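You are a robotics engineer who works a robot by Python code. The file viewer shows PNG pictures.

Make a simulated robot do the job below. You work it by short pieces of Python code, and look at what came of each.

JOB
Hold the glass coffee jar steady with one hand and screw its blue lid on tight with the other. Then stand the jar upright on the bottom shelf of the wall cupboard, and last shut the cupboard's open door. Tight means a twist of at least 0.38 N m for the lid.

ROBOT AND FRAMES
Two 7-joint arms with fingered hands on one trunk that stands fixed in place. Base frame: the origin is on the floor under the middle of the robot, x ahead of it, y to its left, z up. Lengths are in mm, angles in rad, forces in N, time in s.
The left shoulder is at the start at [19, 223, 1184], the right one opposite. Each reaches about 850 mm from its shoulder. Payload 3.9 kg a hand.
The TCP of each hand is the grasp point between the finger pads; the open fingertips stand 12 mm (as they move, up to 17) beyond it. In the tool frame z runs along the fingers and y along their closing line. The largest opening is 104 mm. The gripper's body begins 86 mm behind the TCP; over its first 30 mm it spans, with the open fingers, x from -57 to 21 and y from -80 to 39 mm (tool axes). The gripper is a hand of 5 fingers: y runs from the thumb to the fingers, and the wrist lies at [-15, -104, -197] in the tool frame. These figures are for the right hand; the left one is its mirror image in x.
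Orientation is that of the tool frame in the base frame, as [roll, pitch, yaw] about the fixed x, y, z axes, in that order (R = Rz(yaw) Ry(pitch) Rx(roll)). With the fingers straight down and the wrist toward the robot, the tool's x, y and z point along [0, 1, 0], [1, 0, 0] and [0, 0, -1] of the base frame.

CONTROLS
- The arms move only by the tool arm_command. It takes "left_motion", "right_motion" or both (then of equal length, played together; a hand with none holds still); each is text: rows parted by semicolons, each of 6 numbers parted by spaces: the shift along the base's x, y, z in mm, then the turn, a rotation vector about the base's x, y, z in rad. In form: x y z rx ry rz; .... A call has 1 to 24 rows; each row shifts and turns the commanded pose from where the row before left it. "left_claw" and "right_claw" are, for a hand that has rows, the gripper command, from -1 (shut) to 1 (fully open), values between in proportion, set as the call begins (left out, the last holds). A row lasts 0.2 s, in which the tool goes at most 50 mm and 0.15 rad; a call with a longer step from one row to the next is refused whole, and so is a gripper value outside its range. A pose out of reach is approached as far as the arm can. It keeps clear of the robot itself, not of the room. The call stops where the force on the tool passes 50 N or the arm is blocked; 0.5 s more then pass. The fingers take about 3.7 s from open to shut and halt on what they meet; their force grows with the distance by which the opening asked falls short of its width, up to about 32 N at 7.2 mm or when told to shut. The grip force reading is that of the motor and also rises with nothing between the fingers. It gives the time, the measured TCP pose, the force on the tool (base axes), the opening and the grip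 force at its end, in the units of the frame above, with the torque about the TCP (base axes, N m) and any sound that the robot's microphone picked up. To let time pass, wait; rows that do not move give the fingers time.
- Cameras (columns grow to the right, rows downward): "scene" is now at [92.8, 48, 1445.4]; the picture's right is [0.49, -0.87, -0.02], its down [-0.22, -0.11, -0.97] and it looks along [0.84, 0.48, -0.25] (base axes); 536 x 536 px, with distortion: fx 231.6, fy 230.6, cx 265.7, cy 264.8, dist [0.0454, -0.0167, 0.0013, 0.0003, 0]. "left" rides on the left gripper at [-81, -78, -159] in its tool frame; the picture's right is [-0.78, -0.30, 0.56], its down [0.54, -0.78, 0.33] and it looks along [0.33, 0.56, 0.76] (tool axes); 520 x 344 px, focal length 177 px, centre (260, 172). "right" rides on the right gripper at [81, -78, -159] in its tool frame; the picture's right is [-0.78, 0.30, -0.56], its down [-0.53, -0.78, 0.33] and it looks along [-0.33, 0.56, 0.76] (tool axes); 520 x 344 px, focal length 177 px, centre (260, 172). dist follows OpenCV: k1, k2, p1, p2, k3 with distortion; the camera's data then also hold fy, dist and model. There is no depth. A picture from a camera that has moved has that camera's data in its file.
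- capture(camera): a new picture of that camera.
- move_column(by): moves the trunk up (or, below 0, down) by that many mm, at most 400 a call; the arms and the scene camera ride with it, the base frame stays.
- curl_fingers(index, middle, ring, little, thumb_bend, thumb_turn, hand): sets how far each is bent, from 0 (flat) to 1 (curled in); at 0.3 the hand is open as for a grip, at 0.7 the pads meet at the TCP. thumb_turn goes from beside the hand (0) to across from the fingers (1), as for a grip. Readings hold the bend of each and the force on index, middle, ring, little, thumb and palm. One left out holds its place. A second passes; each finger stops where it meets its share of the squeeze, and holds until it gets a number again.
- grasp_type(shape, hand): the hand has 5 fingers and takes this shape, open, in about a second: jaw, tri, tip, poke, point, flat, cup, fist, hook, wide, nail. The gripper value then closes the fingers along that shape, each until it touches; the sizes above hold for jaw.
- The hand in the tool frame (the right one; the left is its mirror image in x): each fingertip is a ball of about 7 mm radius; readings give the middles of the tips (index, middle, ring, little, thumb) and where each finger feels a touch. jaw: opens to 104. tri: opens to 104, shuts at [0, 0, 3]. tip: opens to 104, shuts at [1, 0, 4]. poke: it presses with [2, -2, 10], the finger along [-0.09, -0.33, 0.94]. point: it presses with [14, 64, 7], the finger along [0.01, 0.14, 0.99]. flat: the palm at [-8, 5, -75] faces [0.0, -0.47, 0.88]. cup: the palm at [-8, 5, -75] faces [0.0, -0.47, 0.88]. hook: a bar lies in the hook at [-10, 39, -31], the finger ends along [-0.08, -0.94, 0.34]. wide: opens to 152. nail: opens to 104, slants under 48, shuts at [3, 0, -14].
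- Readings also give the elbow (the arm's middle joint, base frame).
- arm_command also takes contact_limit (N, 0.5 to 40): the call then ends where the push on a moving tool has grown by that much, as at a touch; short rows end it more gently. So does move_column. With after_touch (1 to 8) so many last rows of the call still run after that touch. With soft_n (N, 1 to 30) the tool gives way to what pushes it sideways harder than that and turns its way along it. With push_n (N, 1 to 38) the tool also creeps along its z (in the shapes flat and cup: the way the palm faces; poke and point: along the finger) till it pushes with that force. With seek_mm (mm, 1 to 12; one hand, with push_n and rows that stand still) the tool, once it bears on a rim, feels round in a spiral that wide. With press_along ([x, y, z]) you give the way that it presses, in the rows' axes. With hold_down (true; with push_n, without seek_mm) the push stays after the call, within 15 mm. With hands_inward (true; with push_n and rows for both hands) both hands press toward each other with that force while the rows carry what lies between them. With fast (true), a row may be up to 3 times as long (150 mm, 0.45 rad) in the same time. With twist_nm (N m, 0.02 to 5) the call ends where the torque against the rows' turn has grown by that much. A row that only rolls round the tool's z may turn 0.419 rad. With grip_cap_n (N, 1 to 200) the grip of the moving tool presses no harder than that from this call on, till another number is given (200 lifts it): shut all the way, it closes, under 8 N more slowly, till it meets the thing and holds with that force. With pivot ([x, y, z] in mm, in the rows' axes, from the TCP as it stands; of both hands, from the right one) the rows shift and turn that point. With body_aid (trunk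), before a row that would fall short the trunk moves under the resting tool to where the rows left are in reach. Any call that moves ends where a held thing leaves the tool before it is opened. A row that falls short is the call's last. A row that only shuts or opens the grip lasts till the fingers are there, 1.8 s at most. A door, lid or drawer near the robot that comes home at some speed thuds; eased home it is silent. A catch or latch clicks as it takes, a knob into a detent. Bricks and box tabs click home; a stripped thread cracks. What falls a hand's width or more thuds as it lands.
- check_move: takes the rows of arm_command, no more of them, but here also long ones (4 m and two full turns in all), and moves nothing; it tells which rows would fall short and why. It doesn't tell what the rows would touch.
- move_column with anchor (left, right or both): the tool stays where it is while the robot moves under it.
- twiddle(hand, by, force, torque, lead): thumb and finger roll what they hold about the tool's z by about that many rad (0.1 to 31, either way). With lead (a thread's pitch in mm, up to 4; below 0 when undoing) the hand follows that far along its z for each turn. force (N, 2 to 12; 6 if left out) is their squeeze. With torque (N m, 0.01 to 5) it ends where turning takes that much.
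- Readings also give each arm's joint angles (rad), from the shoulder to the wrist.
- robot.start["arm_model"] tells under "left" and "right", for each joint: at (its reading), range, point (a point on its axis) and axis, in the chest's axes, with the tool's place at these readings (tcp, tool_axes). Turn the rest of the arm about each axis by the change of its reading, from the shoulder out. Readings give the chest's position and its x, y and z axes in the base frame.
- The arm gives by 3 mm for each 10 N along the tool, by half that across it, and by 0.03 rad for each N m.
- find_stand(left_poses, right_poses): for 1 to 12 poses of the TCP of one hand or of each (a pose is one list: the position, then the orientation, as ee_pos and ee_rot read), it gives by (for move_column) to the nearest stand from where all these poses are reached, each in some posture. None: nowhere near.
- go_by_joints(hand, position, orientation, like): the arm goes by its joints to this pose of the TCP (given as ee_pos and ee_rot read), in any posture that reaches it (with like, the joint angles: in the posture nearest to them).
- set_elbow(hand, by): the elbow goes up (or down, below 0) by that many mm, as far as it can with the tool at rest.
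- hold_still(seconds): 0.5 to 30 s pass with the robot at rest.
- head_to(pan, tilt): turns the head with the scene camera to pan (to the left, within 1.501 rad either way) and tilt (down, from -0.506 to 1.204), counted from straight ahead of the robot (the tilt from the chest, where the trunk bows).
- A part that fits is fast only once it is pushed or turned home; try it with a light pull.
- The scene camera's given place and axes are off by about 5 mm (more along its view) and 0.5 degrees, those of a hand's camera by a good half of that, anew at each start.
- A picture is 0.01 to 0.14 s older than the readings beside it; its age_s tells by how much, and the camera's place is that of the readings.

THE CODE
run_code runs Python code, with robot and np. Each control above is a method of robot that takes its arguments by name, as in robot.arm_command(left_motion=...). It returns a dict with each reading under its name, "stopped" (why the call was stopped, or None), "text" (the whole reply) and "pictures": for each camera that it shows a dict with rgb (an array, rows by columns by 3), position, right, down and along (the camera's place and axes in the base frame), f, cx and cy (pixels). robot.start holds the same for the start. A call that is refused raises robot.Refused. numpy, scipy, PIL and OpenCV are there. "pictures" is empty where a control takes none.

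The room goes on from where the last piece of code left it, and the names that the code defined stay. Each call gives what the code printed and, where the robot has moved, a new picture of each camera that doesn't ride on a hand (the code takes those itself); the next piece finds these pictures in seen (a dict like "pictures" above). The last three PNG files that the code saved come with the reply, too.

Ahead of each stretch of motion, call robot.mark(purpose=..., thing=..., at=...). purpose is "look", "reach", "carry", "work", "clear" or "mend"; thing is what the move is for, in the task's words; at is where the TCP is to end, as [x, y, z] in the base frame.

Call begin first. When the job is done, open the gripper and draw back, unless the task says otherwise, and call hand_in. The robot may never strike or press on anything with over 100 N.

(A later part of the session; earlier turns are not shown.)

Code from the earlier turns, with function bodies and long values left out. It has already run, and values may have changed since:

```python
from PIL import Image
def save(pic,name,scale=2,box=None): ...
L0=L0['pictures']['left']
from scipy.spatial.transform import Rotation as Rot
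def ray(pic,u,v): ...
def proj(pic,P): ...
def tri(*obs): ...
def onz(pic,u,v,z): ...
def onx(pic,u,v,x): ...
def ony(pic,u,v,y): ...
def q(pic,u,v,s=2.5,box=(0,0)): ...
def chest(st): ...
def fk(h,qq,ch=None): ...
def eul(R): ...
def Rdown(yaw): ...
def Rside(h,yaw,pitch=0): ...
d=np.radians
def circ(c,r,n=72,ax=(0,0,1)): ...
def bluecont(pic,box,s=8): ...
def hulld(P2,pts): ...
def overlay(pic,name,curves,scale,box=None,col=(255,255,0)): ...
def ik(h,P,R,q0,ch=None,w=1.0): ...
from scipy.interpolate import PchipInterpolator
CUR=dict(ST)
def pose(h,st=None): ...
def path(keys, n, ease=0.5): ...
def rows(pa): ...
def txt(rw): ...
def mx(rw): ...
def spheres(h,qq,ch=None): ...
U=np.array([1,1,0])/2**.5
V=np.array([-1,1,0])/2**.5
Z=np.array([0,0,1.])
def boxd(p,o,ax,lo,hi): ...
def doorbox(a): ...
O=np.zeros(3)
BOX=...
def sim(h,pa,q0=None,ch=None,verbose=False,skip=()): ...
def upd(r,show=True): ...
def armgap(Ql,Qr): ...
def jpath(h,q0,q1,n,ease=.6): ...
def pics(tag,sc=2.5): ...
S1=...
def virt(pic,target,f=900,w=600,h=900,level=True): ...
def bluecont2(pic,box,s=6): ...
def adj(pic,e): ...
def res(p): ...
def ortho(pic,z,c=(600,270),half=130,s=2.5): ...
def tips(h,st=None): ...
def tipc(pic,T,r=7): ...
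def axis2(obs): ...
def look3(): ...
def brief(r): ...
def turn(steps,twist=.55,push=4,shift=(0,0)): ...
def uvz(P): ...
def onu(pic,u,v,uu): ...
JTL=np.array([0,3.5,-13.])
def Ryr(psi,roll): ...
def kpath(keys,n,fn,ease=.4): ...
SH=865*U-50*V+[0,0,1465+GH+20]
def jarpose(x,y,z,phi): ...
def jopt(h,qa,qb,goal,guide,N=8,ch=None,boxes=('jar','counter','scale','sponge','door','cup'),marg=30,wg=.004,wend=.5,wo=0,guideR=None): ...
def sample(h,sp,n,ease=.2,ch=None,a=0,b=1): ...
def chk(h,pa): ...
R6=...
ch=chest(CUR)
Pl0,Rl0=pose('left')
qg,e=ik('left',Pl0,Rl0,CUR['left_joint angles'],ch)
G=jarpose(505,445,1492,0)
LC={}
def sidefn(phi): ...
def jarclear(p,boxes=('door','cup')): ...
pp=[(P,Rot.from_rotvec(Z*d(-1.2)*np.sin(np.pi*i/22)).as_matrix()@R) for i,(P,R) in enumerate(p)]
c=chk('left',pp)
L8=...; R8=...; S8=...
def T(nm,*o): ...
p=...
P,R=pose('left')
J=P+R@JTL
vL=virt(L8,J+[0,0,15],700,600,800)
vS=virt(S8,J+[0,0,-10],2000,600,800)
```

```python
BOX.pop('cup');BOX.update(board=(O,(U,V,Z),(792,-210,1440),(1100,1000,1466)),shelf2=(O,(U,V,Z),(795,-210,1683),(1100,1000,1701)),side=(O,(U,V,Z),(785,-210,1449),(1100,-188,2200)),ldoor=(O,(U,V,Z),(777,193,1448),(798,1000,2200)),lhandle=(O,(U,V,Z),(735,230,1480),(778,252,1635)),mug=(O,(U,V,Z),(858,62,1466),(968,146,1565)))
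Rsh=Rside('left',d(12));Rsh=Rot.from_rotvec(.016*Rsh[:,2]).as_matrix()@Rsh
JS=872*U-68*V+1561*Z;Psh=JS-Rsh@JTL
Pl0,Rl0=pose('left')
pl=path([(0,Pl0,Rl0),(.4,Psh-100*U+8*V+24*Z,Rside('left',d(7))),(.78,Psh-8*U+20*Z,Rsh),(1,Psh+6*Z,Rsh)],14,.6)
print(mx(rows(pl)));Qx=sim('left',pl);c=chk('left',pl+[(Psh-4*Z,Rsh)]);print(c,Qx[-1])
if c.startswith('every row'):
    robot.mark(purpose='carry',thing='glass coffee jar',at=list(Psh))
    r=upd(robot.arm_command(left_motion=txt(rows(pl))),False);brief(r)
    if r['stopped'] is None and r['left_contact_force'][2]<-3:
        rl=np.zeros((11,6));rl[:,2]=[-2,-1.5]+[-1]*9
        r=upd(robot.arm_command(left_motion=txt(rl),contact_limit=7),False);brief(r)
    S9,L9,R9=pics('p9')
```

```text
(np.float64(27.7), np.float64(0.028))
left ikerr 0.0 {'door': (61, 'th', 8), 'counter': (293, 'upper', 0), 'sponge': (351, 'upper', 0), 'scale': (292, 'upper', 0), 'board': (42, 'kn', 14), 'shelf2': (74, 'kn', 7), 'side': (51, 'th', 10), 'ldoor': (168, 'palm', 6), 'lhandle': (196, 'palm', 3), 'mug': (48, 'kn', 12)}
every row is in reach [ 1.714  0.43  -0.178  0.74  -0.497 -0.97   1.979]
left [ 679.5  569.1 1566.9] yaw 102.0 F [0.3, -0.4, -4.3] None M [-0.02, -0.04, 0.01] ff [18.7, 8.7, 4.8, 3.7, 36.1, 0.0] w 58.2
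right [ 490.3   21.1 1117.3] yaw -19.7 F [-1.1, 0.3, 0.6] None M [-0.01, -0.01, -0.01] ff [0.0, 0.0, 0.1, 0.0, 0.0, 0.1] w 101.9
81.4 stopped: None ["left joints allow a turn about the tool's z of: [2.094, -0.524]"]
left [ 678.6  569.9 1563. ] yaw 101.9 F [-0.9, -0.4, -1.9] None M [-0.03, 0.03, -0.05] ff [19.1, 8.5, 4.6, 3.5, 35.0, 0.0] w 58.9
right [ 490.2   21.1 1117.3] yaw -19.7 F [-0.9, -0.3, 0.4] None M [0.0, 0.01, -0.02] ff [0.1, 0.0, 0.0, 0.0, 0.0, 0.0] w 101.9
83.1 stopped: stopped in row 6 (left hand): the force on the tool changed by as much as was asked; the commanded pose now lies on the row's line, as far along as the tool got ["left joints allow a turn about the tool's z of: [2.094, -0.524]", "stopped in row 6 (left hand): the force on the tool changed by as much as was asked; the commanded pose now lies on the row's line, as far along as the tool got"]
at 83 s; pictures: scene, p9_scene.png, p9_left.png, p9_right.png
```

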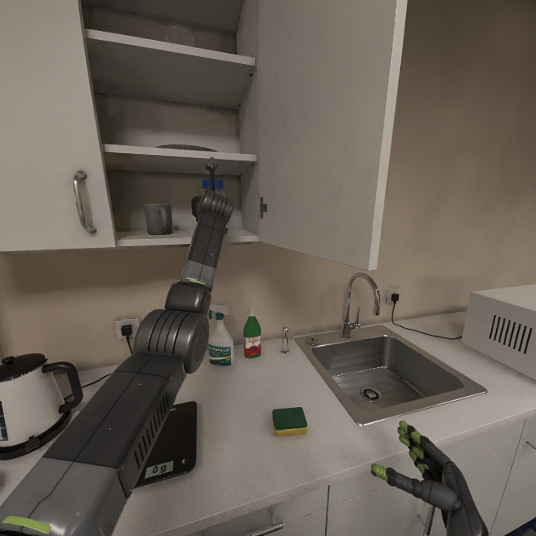

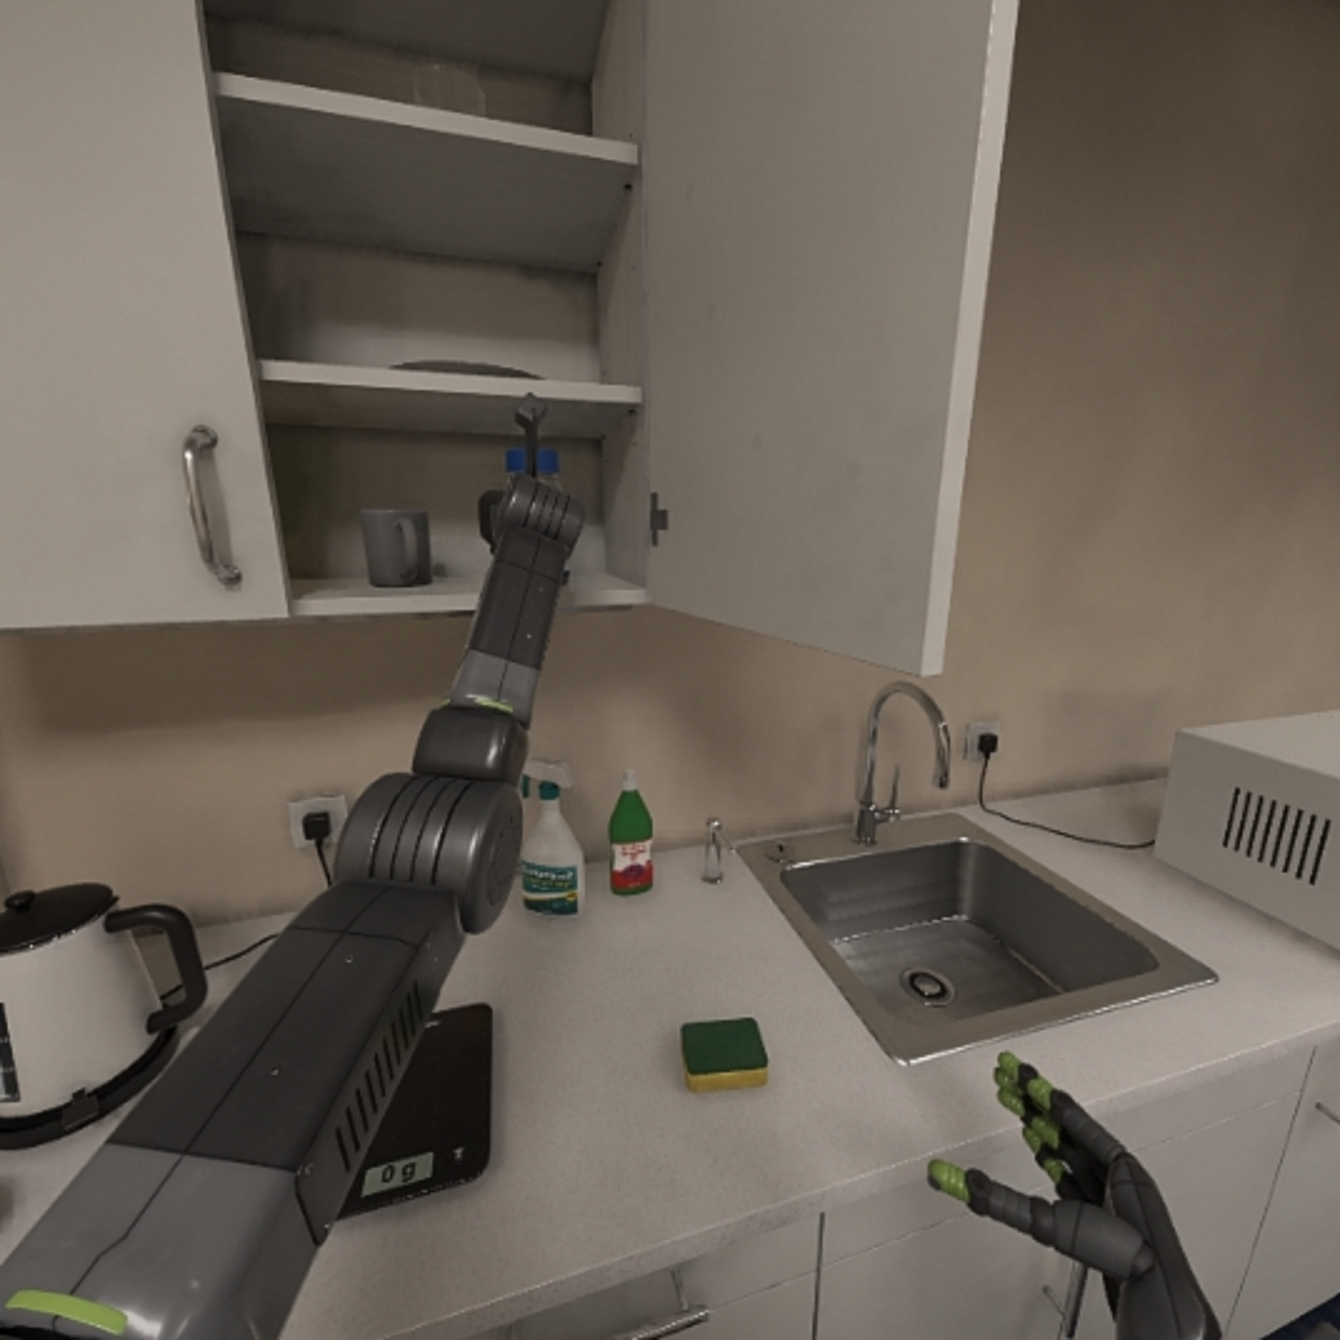

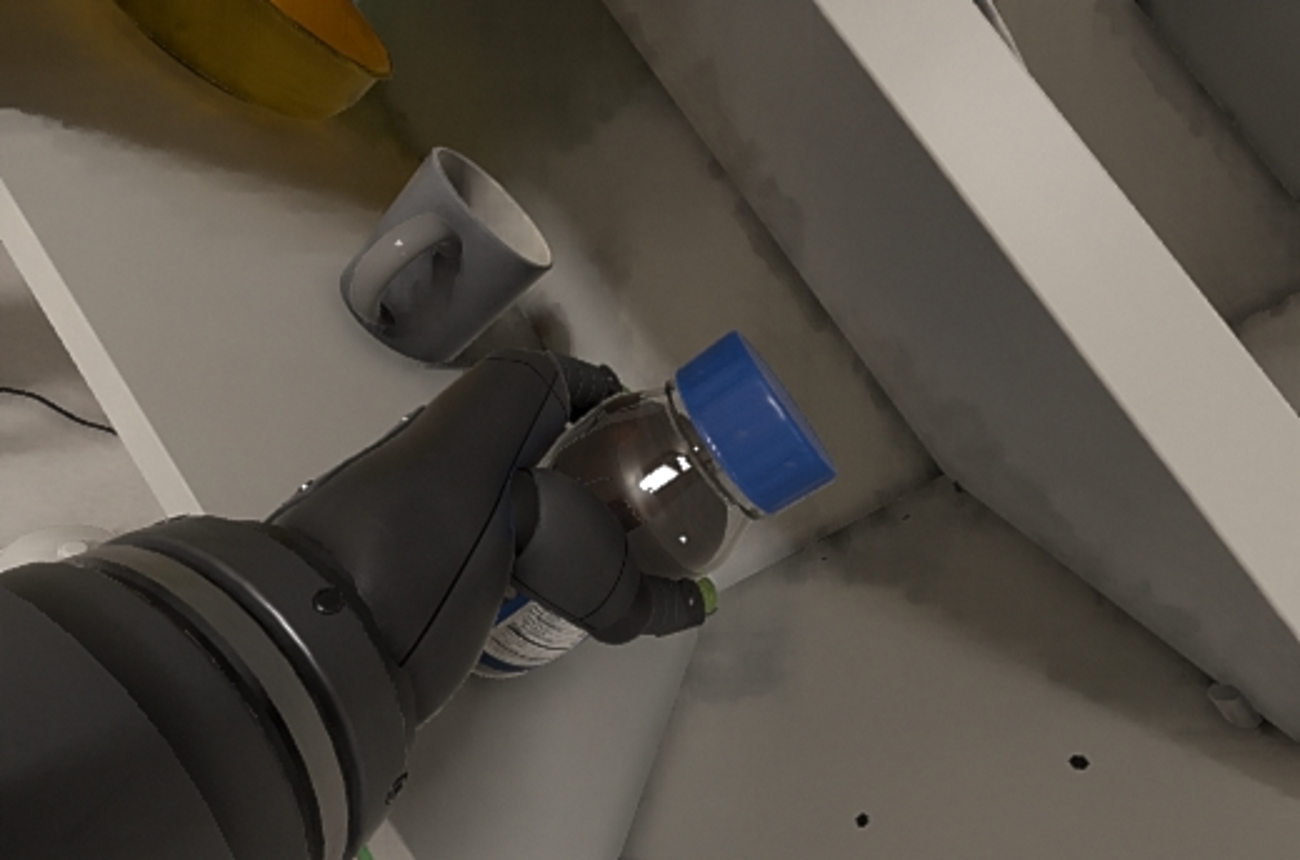

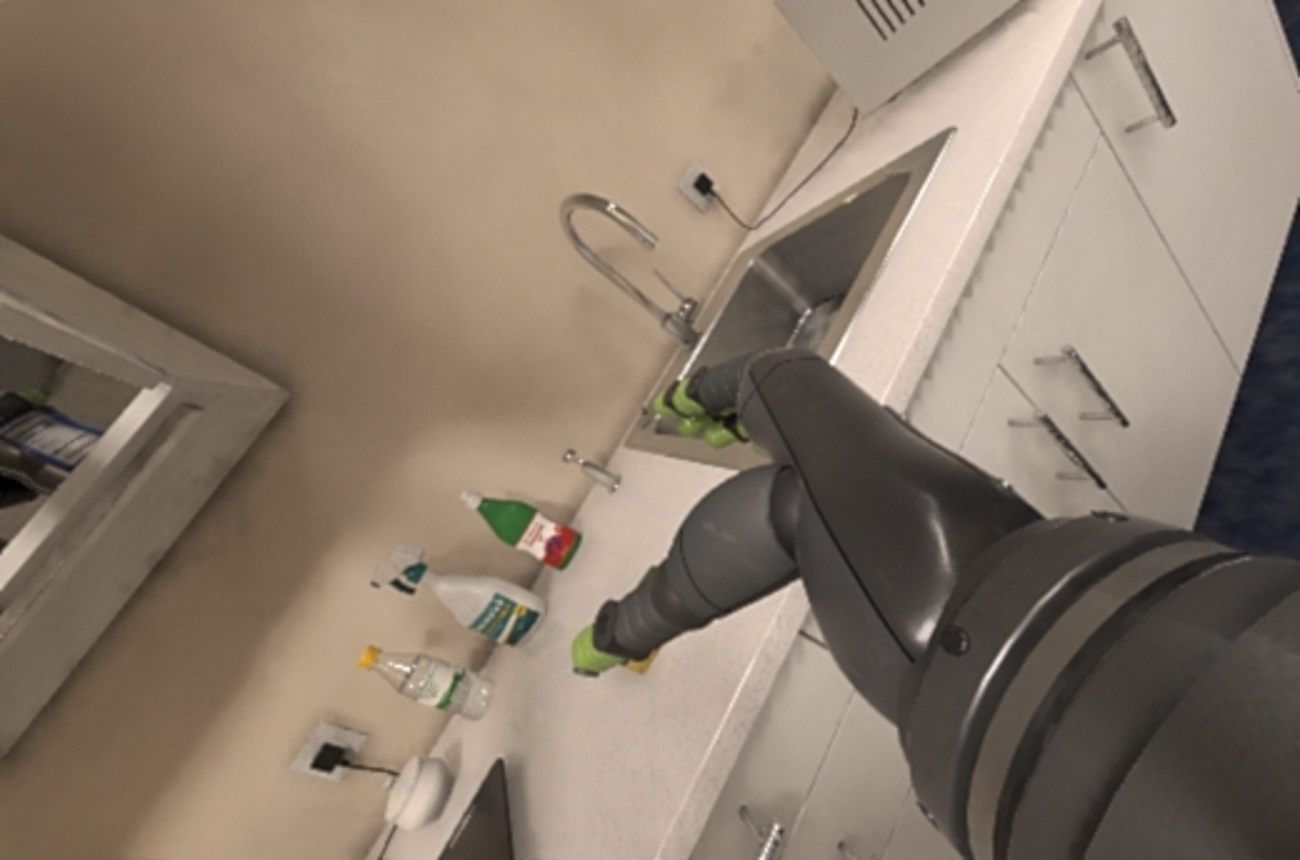

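```python
H=779*U-209.5*V
def dax(th): return (-np.sin(d(th))*U+np.cos(d(th))*V,-np.cos(d(th))*U-np.sin(d(th))*V,Z)
def setdoor(th):
    BOX['door']=(H,dax(th),(0,-19,1449),(402,0,2200));BOX['handle']=(H,dax(th),(343,0,1480),(367,44,1635))
setdoor(100);BOX['jar']=(JS*[1,1,0],(U,V,Z),(-38,-38,1466),(38,38,1632))
for k in('sponge','scale'):BOX.pop(k,None)
def Rbeak(yaw,pitch,roll=90):
    return Rside('left',d(yaw),-d(pitch))@Rot.from_rotvec([0,0,d(roll)]).as_matrix()
print(Rbeak(0,0))
def dpt(th,s,r=240,z=1495): e,n,_=dax(th);return H+r*e+s*n+z*Z
spheres_open=spheres
def spheres_beak(h,qq,ch=None):
    o=spheres_open(h,qq,ch)
    if h=='right':return o
    P,T_,_=fk(h,qq,ch)
    return [x for x in o if x[0] not in('f','tip','th')]+[(nm,P+T_@np.array(p),r) for nm,p,r in(('tip',(-6,15,4),8),('tip',(11,15,4),8),('tip',(27,16,0),8),('tip',(42,18,-12),8),('f',(-6,38,-22),11),('f',(42,38,-32),11),('th',(0,-15,3),8),('th',(0,-30,-20),11),('th',(0,-35,-60),18))]
Pl0,Rl0=pose('left');ch=chest(CUR)
A=Pl0-72*Rl0[:,2]-2*Rl0[:,1]+3*Z;B=np.array([520,440,1530.])
p4=[(Pl0,Rl0)]+[(Pl0-.8*Z,Rl0)]*6+path([(0,Pl0-.8*Z,Rl0),(.42,A,Rl0),(.7,A-80*U-15*V,Rbeak(17,3,4)),(1,B,Rbeak(28,10,16))],12,.4)
print(mx(rows(p4)));Q4=sim('left',p4,skip=('jar',));sim('left',p4[12:],Q4[12])
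spheres=spheres_beak
D0=dpt(100,42);print(D0)
p5=kpath([(0,*B,28,10,16),(.33,520,345,1425,62,26,55),(.58,556,250,1398,88,39,80),(.76,D0[0]-3,D0[1]+2,1408,100,44,88),(1,*D0,105,45,90)],20,Rbeak,.3)
print(mx(rows(p5)));Q5=sim('left',p5,Q4[-1],verbose=True)
print(armgap(Q5,[np.array(CUR['right_joint angles'])]*21))
def arc(th,s=17):
    f=th/100;return (dpt(th,s),Rbeak(42+63*f,20+25*f))
qq=Q5[-1]
for th in range(100,-1,-20):
    setdoor(th);qq=sim('left',[arc(th)],qq)[-1];print(qq)
setdoor(100)
print(chk('left',p4[:1]+p4[9::3]+p5[2::2]+[arc(t) for t in range(100,-1,-20)]))
```

```text
[[ 0.  0.  1.]
 [ 1.  0.  0.]
 [-0.  1.  0.]]
(np.float64(32.7), np.float64(0.09))
left ikerr 0.0 {'door': (84, 'th', 15), 'counter': (216, 'upper', 19), 'board': (37, 'kn', 1), 'shelf2': (77, 'cam', 0), 'side': (52, 'th', 0), 'ldoor': (137, 'palm', 12), 'lhandle': (173, 'palm', 13), 'mug': (29, 'f', 11), 'handle': (122, 'wrist', 19)}
left ikerr 0.0 {'door': (84, 'th', 3), 'counter': (216, 'upper', 7), 'board': (42, 'kn', 0), 'shelf2': (90, 'kn', 0), 'side': (88, 'th', 0), 'ldoor': (137, 'palm', 0), 'lhandle': (173, 'palm', 1), 'mug': (31, 'f', 0), 'handle': (122, 'wrist', 7), 'jar': (29, 'tip', 0)}
[ 595.721  182.011 1495.   ]
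(np.float64(30.4), np.float64(0.202))
0 [ 520.  440. 1530.] 0.0 [ 1.21  0.47 -0.3   1.77 -0.85 -1.49  1.87] ('door', (90, 'wrist'))
1 [ 520.  431. 1514.] 0.0 [ 1.16  0.49 -0.36  1.77 -0.96 -1.49  1.9 ] ('door', (75, 'wrist'))
2 [ 520.  420. 1497.] 0.0 [ 1.11  0.5  -0.43  1.76 -1.09 -1.5   1.92] ('door', (58, 'cam'))
3 [ 520.  408. 1480.] 0.0 [ 1.08  0.51 -0.51  1.73 -1.21 -1.52  1.92] ('door', (32, 'cam'))
4 [ 520.  395. 1464.] 0.0 [ 1.06  0.52 -0.58  1.68 -1.34 -1.55  1.91] ('door', (11, 'cam'))
5 [ 520.  379. 1449.] 0.0 [ 1.04  0.52 -0.65  1.63 -1.46 -1.58  1.86] ('door', (28, 'cam'))
6 [ 520.  363. 1436.] 0.0 [ 1.04  0.51 -0.71  1.57 -1.58 -1.62  1.79] ('door', (59, 'cam'))
7 [ 520.  345. 1425.] 0.0 [ 1.04  0.5  -0.77  1.51 -1.68 -1.64  1.69] ('door', (82, 'palm'))
8 [ 523.  325. 1416.] 0.0 [ 1.05  0.48 -0.82  1.44 -1.78 -1.64  1.57] ('door', (65, 'kn'))
9 [ 531.  304. 1408.] 0.0 [ 1.06  0.45 -0.87  1.35 -1.87 -1.64  1.44] ('door', (42, 'kn'))
10 [ 541.  281. 1402.] 0.0 [ 1.08  0.41 -0.91  1.25 -1.94 -1.63  1.3 ] ('door', (29, 'f'))
11 [ 552.  259. 1398.] 0.0 [ 1.1   0.36 -0.93  1.16 -2.   -1.61  1.17] ('door', (23, 'f'))
12 [ 563.  235. 1398.] 0.0 [ 1.13  0.3  -0.95  1.07 -2.04 -1.59  1.07] ('door', (26, 'f'))
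13 [ 578.  209. 1401.] 0.0 [ 1.17  0.22 -0.97  0.94 -2.07 -1.58  0.98] ('door', (28, 'tip'))
14 [ 590.  189. 1405.] 0.0 [ 1.21  0.15 -0.98  0.83 -2.09 -1.58  0.92] ('door', (31, 'tip'))
15 [ 593.  184. 1410.] 0.0 [ 1.23  0.13 -0.98  0.79 -2.09 -1.57  0.89] ('door', (31, 'tip'))
16 [ 594.  183. 1421.] 0.0 [ 1.25  0.13 -0.97  0.79 -2.09 -1.55  0.85] ('door', (26, 'tip'))
17 [ 595.  183. 1437.] 0.0 [ 1.27  0.13 -0.97  0.79 -2.08 -1.52  0.82] ('door', (22, 'tip'))
18 [ 595.  182. 1456.] 0.0 [ 1.3   0.13 -0.96  0.8  -2.08 -1.48  0.79] ('door', (22, 'tip'))
19 [ 596.  182. 1476.] 0.0 [ 1.33  0.13 -0.95  0.8  -2.07 -1.45  0.77] ('door', (23, 'tip'))
20 [ 596.  182. 1495.] 0.0 [ 1.36  0.13 -0.94  0.8  -2.06 -1.42  0.76] ('handle', (19, 'kn'))
left ikerr 0.0 {'door': (11, 'cam', 4), 'counter': (167, 'upper', 7), 'board': (103, 'tip', 0), 'shelf2': (172, 'tip', 0), 'side': (149, 'th', 1), 'ldoor': (211, 'kn', 0), 'lhandle': (221, 'kn', 0), 'mug': (187, 'tip', 0), 'handle': (19, 'kn', 20), 'jar': (137, 'tip', 0)}
(75, 'wrist', 'tip', 14)
left ikerr 0.0 {'door': (-2, 'tip', 0), 'counter': (234, 'upper', 0), 'board': (237, 'th', 0), 'shelf2': (303, 'tip', 0), 'side': (230, 'th', 0), 'ldoor': (425, 'upper', 0), 'lhandle': (433, 'upper', 0), 'mug': (434, 'th', 0), 'handle': (4, 'kn', 0), 'jar': (312, 'th', 0)}
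[ 1.305  0.218 -0.925  0.989 -2.043 -1.367  0.691]
left ikerr 0.0 {'door': (-1, 'th', 0), 'counter': (193, 'upper', 0), 'board': (237, 'th', 0), 'shelf2': (301, 'tip', 0), 'side': (230, 'th', 0), 'ldoor': (398, 'upper', 0), 'lhandle': (405, 'upper', 0), 'mug': (383, 'th', 0), 'handle': (12, 'kn', 0), 'jar': (287, 'th', 0)}
[ 1.153  0.44  -0.842  1.482 -1.887 -1.282  0.684]
left ikerr 0.0 {'door': (-1, 'th', 0), 'counter': (177, 'upper', 0), 'board': (213, 'th', 0), 'shelf2': (283, 'tip', 0), 'side': (224, 'th', 0), 'ldoor': (348, 'th', 0), 'lhandle': (358, 'th', 0), 'mug': (320, 'th', 0), 'handle': (23, 'kn', 0), 'jar': (254, 'th', 0)}
[ 1.029  0.651 -0.721  1.783 -1.681 -1.24   0.796]
left ikerr 0.0 {'door': (-1, 'th', 0), 'counter': (181, 'upper', 0), 'board': (164, 'th', 0), 'shelf2': (245, 'tip', 0), 'side': (218, 'th', 0), 'ldoor': (266, 'th', 0), 'lhandle': (274, 'tip', 0), 'mug': (247, 'th', 0), 'handle': (35, 'kn', 0), 'jar': (205, 'th', 0)}
[ 0.911  0.872 -0.564  1.913 -1.443 -1.194  1.034]
left ikerr 0.0 {'door': (0, 'th', 0), 'counter': (202, 'upper', 0), 'board': (95, 'th', 0), 'shelf2': (200, 'tip', 0), 'side': (211, 'tip', 0), 'ldoor': (181, 'tip', 0), 'lhandle': (190, 'tip', 0), 'mug': (167, 'th', 0), 'handle': (43, 'f', 0), 'jar': (142, 'th', 0)}
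[ 0.815  1.064 -0.425  1.86  -1.247 -1.081  1.384]
left ikerr 0.0 {'door': (1, 'th', 0), 'counter': (221, 'upper', 0), 'board': (19, 'th', 0), 'shelf2': (162, 'f', 0), 'side': (201, 'cam', 0), 'ldoor': (115, 'tip', 0), 'lhandle': (143, 'kn', 0), 'mug': (86, 'th', 0), 'handle': (49, 'f', 0), 'jar': (80, 'th', 0)}
[ 0.837  1.141 -0.384  1.633 -1.21  -0.841  1.78 ]
every row is in reach
at 83 s; pictures: scene
```

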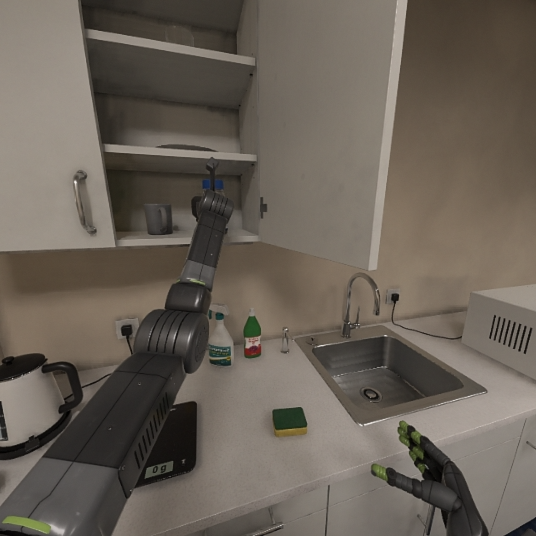

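```python
B=np.array([515,450,1520.])
p4=[(Pl0,Rl0)]+[(Pl0-.8*Z,Rl0)]*7+path([(0,Pl0-.8*Z,Rl0),(.42,A,Rl0),(.7,A-80*U-12*V,Rbeak(15,4,4)),(1,B,Rbeak(22,13,16))],12,.4)
spheres=spheres_open;Q4=sim('left',p4,skip=('jar',));spheres=spheres_beak;print(mx(rows(p4)))
robot.mark(purpose='clear',thing='glass coffee jar',at=list(B))
r=upd(robot.arm_command(left_motion=txt(rows(p4)),left_claw=1),False);brief(r);print(r['left_joint angles'])
S10,L10,R10=pics('p10')
RR=228;D0=dpt(100,40,RR);print(D0)
p5=kpath([(0,*pose('left')[0],22,13,16),(.33,520,365,1405,56,31,52),(.6,562,262,1386,90,42,78),(.78,D0[0]-2,D0[1]+1,1402,104,46,87),(1,*D0,109,47,90)],22,Rbeak,.3);p5[0]=pose('left')
print(mx(rows(p5)));Q5=sim('left',p5);print(armgap(Q5,[np.array(CUR['right_joint angles'])]*23),chk('left',p5))
```

```text
left ikerr 0.0 {'door': (85, 'th', 0), 'counter': (191, 'upper', 20), 'board': (37, 'kn', 1), 'shelf2': (77, 'cam', 0), 'side': (52, 'th', 0), 'ldoor': (137, 'palm', 13), 'lhandle': (173, 'palm', 14), 'mug': (29, 'f', 12), 'handle': (156, 'wrist', 19)}
(np.float64(32.7), np.float64(0.084))
left [ 514.7  449.9 1519.5] yaw 115.8 F [0.0, 0.0, 0.4] None M [0.03, 0.0, 0.02] ff [0.1, 0.1, 0.0, 0.0, 0.1, 0.0] w 96.5
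right [ 490.1   20.3 1117. ] yaw -19.7 F [0.4, 0.2, 0.1] None M [-0.01, 0.02, 0.0] ff [0.0, 0.1, 0.1, 0.0, 0.0, 0.1] w 101.9
89.4 stopped: None ["left joints allow a turn about the tool's z of: [2.094, -4.538]"]
[1.112, 0.506, -0.211, 1.862, -0.763, -1.381, 1.904]
[ 600.966  192.988 1495.   ]
(np.float64(27.8), np.float64(0.2))
left ikerr 0.0 {'door': (21, 'th', 20), 'counter': (141, 'upper', 7), 'board': (94, 'tip', 0), 'shelf2': (178, 'tip', 0), 'side': (152, 'th', 4), 'ldoor': (193, 'kn', 0), 'lhandle': (203, 'kn', 0), 'mug': (177, 'f', 0), 'handle': (31, 'kn', 22), 'jar': (131, 'tip', 0)}
(90, 'wrist', 'tip', 16) every row is in reach
at 92 s; pictures: scene, p10_scene.png, p10_left.png, p10_right.png
```

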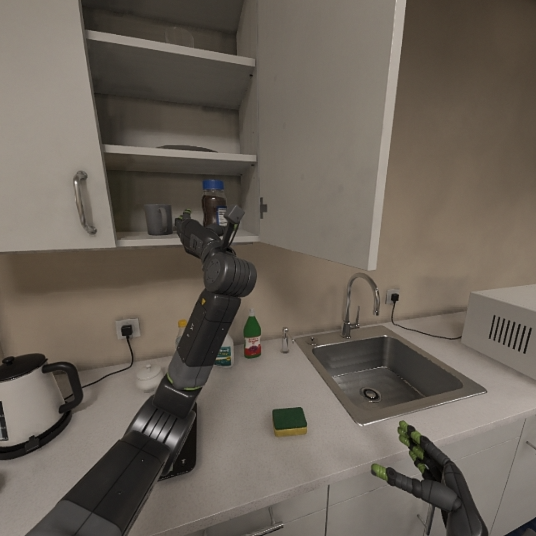

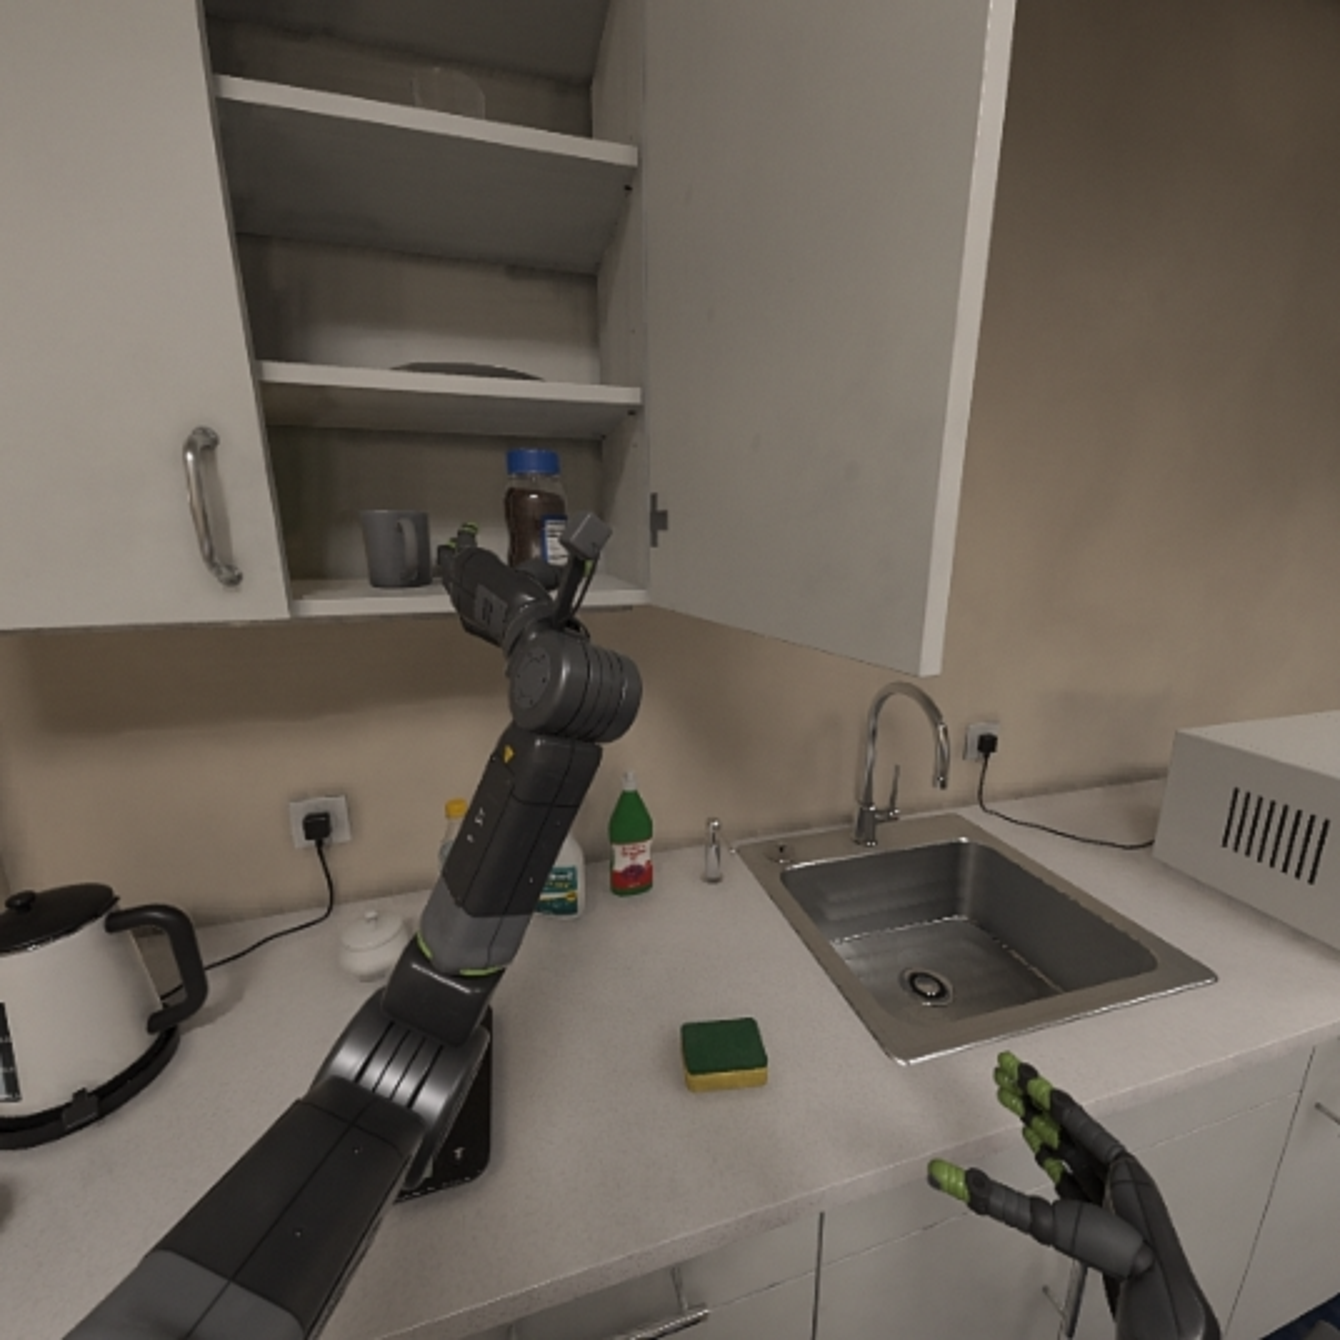

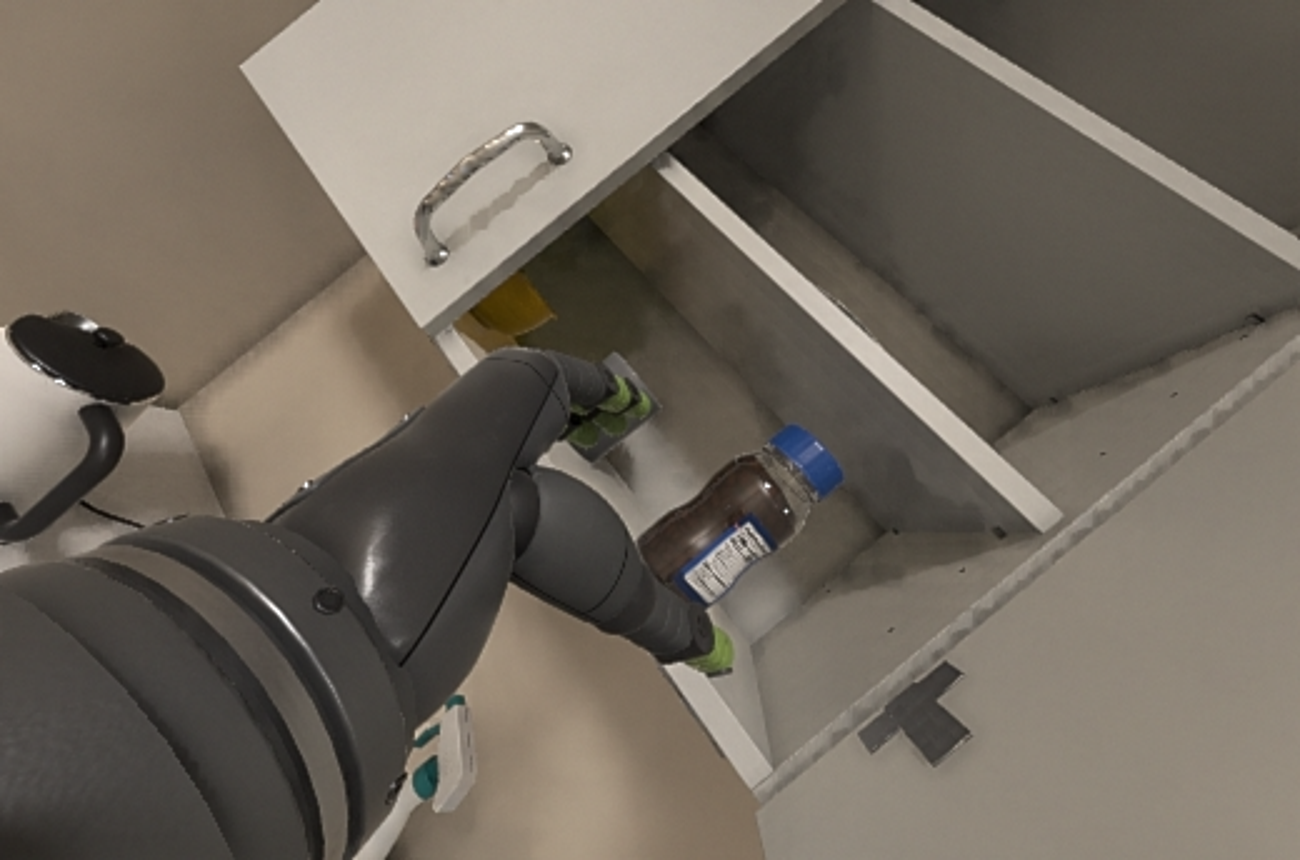

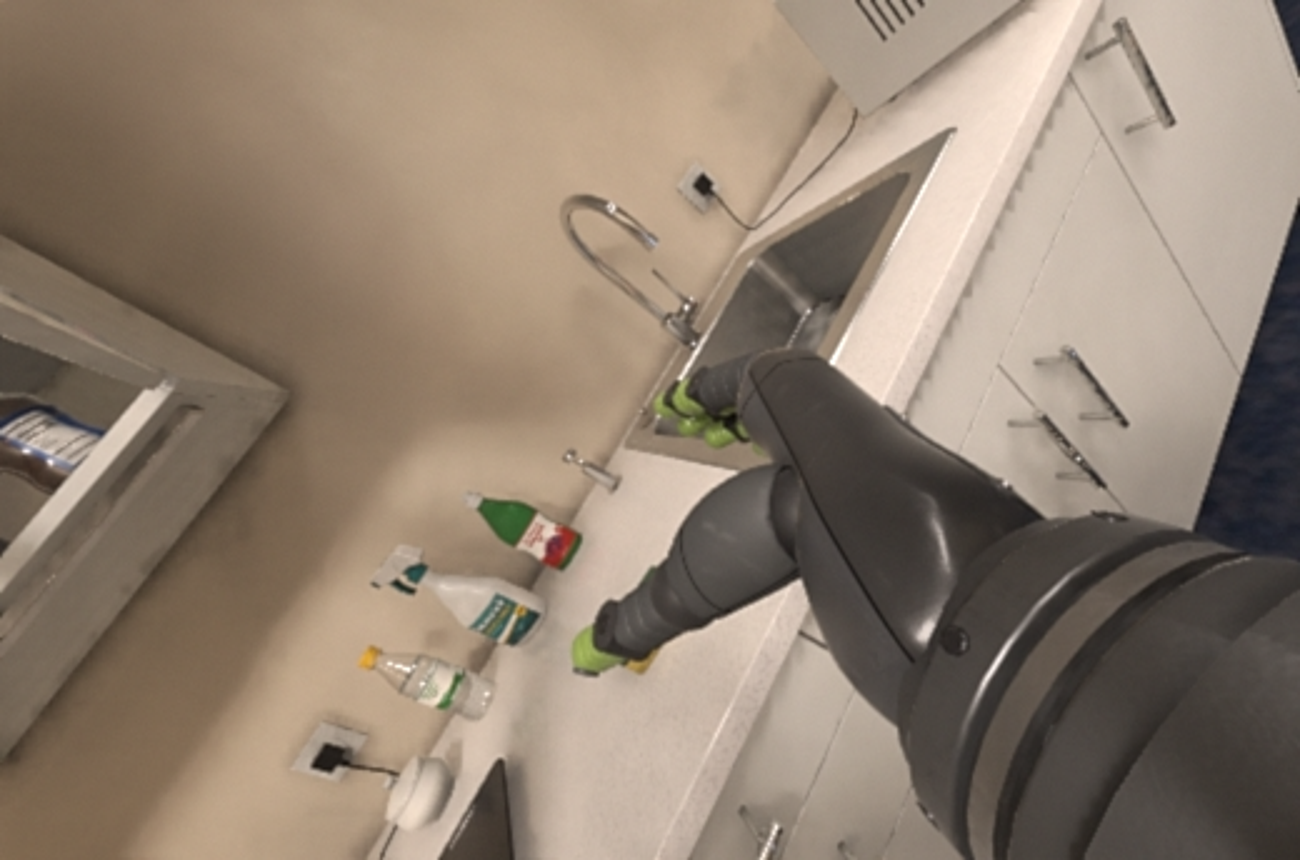

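```python
def retime(F,n,ease=.3):
    rw=rows(F);L=np.r_[0,np.cumsum(np.hypot(np.linalg.norm(rw[:,:3],axis=1)/42,np.linalg.norm(rw[:,3:],axis=1)/.15))];L/=L[-1]
    s=np.linspace(0,1,n+1);s=(1-ease)*s+ease*(3*s*s-2*s**3)
    return [F[int(np.argmin(abs(L-x)))] for x in s]
p5=retime(kpath([(0,*pose('left')[0],22,13,16),(.33,520,368,1402,56,31,52),(.6,562,262,1384,90,42,78),(.78,D0[0]-2,D0[1]+1,1402,104,46,87),(1,*D0,109,47,90)],600,Rbeak,0),24,.35);p5[0]=pose('left')
m=mx(rows(p5));print(m);Q5=sim('left',p5,verbose=True)
spheres=spheres_open;sim('left',p5[:14]);spheres=spheres_beak
c=chk('left',p5);print(c)
if c.startswith('every row') and m[1]<.15:
    robot.mark(purpose='reach',thing="cupboard's open door",at=list(D0))
    r=upd(robot.arm_command(left_motion=txt(rows(p5)),left_claw=-.7),False);brief(r);print(r['left_joint angles'],r['left_fingertips'])
    S11,L11,R11=pics('p11')
```

```text
(np.float64(26.9), np.float64(0.145))
0 [ 515.  450. 1520.] 0.0 [ 1.1   0.51 -0.21  1.86 -0.76 -1.38  1.91] ('board', (94, 'tip'))
1 [ 515.  445. 1507.] 0.0 [ 1.06  0.52 -0.24  1.87 -0.84 -1.36  1.95] ('board', (94, 'tip'))
2 [ 515.  440. 1494.] 0.0 [ 1.01  0.53 -0.28  1.86 -0.94 -1.36  1.99] ('board', (96, 'tip'))
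3 [ 515.  434. 1479.] 0.0 [ 0.97  0.55 -0.32  1.85 -1.05 -1.36  2.03] ('door', (93, 'cam'))
4 [ 515.  427. 1464.] 0.0 [ 0.94  0.56 -0.37  1.82 -1.17 -1.37  2.07] ('door', (74, 'cam'))
5 [ 516.  419. 1450.] 0.0 [ 0.91  0.56 -0.43  1.78 -1.29 -1.4   2.09] ('door', (62, 'cam'))
6 [ 516.  409. 1437.] 0.0 [ 0.9   0.56 -0.48  1.73 -1.4  -1.43  2.1 ] ('door', (60, 'cam'))
7 [ 517.  399. 1424.] 0.0 [ 0.89  0.55 -0.53  1.67 -1.51 -1.47  2.09] ('door', (70, 'cam'))
8 [ 518.  388. 1414.] 0.0 [ 0.89  0.54 -0.58  1.62 -1.61 -1.51  2.06] ('door', (87, 'cam'))
9 [ 519.  376. 1406.] 0.0 [ 0.9   0.53 -0.62  1.55 -1.71 -1.54  2.  ] ('door', (106, 'cam'))
10 [ 521.  364. 1401.] 0.0 [ 0.91  0.52 -0.65  1.49 -1.79 -1.56  1.93] ('door', (104, 'th'))
11 [ 524.  350. 1396.] 0.0 [ 0.93  0.49 -0.69  1.42 -1.88 -1.58  1.84] ('door', (95, 'tip'))
12 [ 529.  336. 1393.] 0.0 [ 0.95  0.47 -0.71  1.36 -1.95 -1.59  1.74] ('door', (81, 'kn'))
13 [ 534.  322. 1390.] 0.0 [ 0.97  0.44 -0.74  1.29 -2.01 -1.6   1.64] ('door', (68, 'kn'))
14 [ 541.  306. 1388.] 0.0 [ 0.99  0.41 -0.76  1.22 -2.07 -1.6   1.54] ('door', (55, 'f'))
15 [ 548.  291. 1386.] 0.0 [ 1.02  0.37 -0.77  1.16 -2.12 -1.6   1.43] ('door', (44, 'f'))
16 [ 556.  275. 1384.] 0.0 [ 1.04  0.33 -0.79  1.09 -2.16 -1.59  1.33] ('door', (40, 'f'))
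17 [ 565.  257. 1384.] 0.0 [ 1.06  0.29 -0.8   1.02 -2.2  -1.58  1.22] ('door', (40, 'f'))
18 [ 575.  236. 1386.] 0.0 [ 1.1   0.23 -0.81  0.93 -2.23 -1.57  1.13] ('door', (41, 'tip'))
19 [ 586.  216. 1390.] 0.0 [ 1.14  0.17 -0.82  0.83 -2.26 -1.57  1.06] ('door', (39, 'tip'))
20 [ 597.  198. 1397.] 0.0 [ 1.18  0.11 -0.82  0.72 -2.27 -1.57  0.98] ('door', (39, 'tip'))
21 [ 600.  194. 1416.] 0.0 [ 1.21  0.1  -0.81  0.72 -2.28 -1.51  0.89] ('door', (29, 'tip'))
22 [ 601.  193. 1443.] 0.0 [ 1.25  0.11 -0.8   0.74 -2.27 -1.45  0.83] ('door', (23, 'tip'))
23 [ 601.  193. 1470.] 0.0 [ 1.28  0.11 -0.79  0.75 -2.26 -1.4   0.8 ] ('door', (21, 'th'))
24 [ 601.  193. 1495.] 0.0 [ 1.32  0.11 -0.78  0.76 -2.25 -1.36  0.79] ('door', (21, 'th'))
left ikerr 0.0 {'door': (21, 'th', 23), 'counter': (140, 'upper', 8), 'board': (94, 'tip', 0), 'shelf2': (178, 'tip', 0), 'side': (152, 'th', 5), 'ldoor': (193, 'kn', 0), 'lhandle': (203, 'kn', 0), 'mug': (177, 'f', 0), 'handle': (31, 'kn', 24), 'jar': (131, 'tip', 0)}
left ikerr 0.0 {'door': (60, 'cam', 6), 'counter': (140, 'upper', 8), 'board': (85, 'tip', 0), 'shelf2': (161, 'tip', 0), 'side': (131, 'th', 4), 'ldoor': (177, 'f', 0), 'lhandle': (195, 'f', 0), 'mug': (148, 'tip', 0), 'handle': (106, 'cam', 5), 'jar': (124, 'tip', 0)}
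every row is in reach
left [ 602.8  191.  1496.4] yaw -71.1 F [0.3, -0.3, 0.3] None M [-0.02, -0.05, 0.02] ff [0.0, 0.0, 0.0, 0.1, 0.0, 0.0] w 15.2
right [ 490.3   18.6 1117.5] yaw -19.7 F [-0.6, -0.2, 0.7] None M [-0.02, 0.0, 0.03] ff [0.1, 0.0, 0.0, 0.0, 0.0, 0.1] w 101.9
99.4 stopped: None ["left joints allow a turn about the tool's z of: [2.094, -0.175]"]
[1.323, 0.108, -0.773, 0.775, -2.244, -1.339, 0.782] [[-6.3, 14.2, 4.0], [11.7, 15.1, 3.9], [27.1, 15.8, 0.5], [43.6, 17.2, -11.6], [-1.2, -17.1, 2.9]]
at 99 s; pictures: scene, p11_scene.png, p11_left.png, p11_right.png
```

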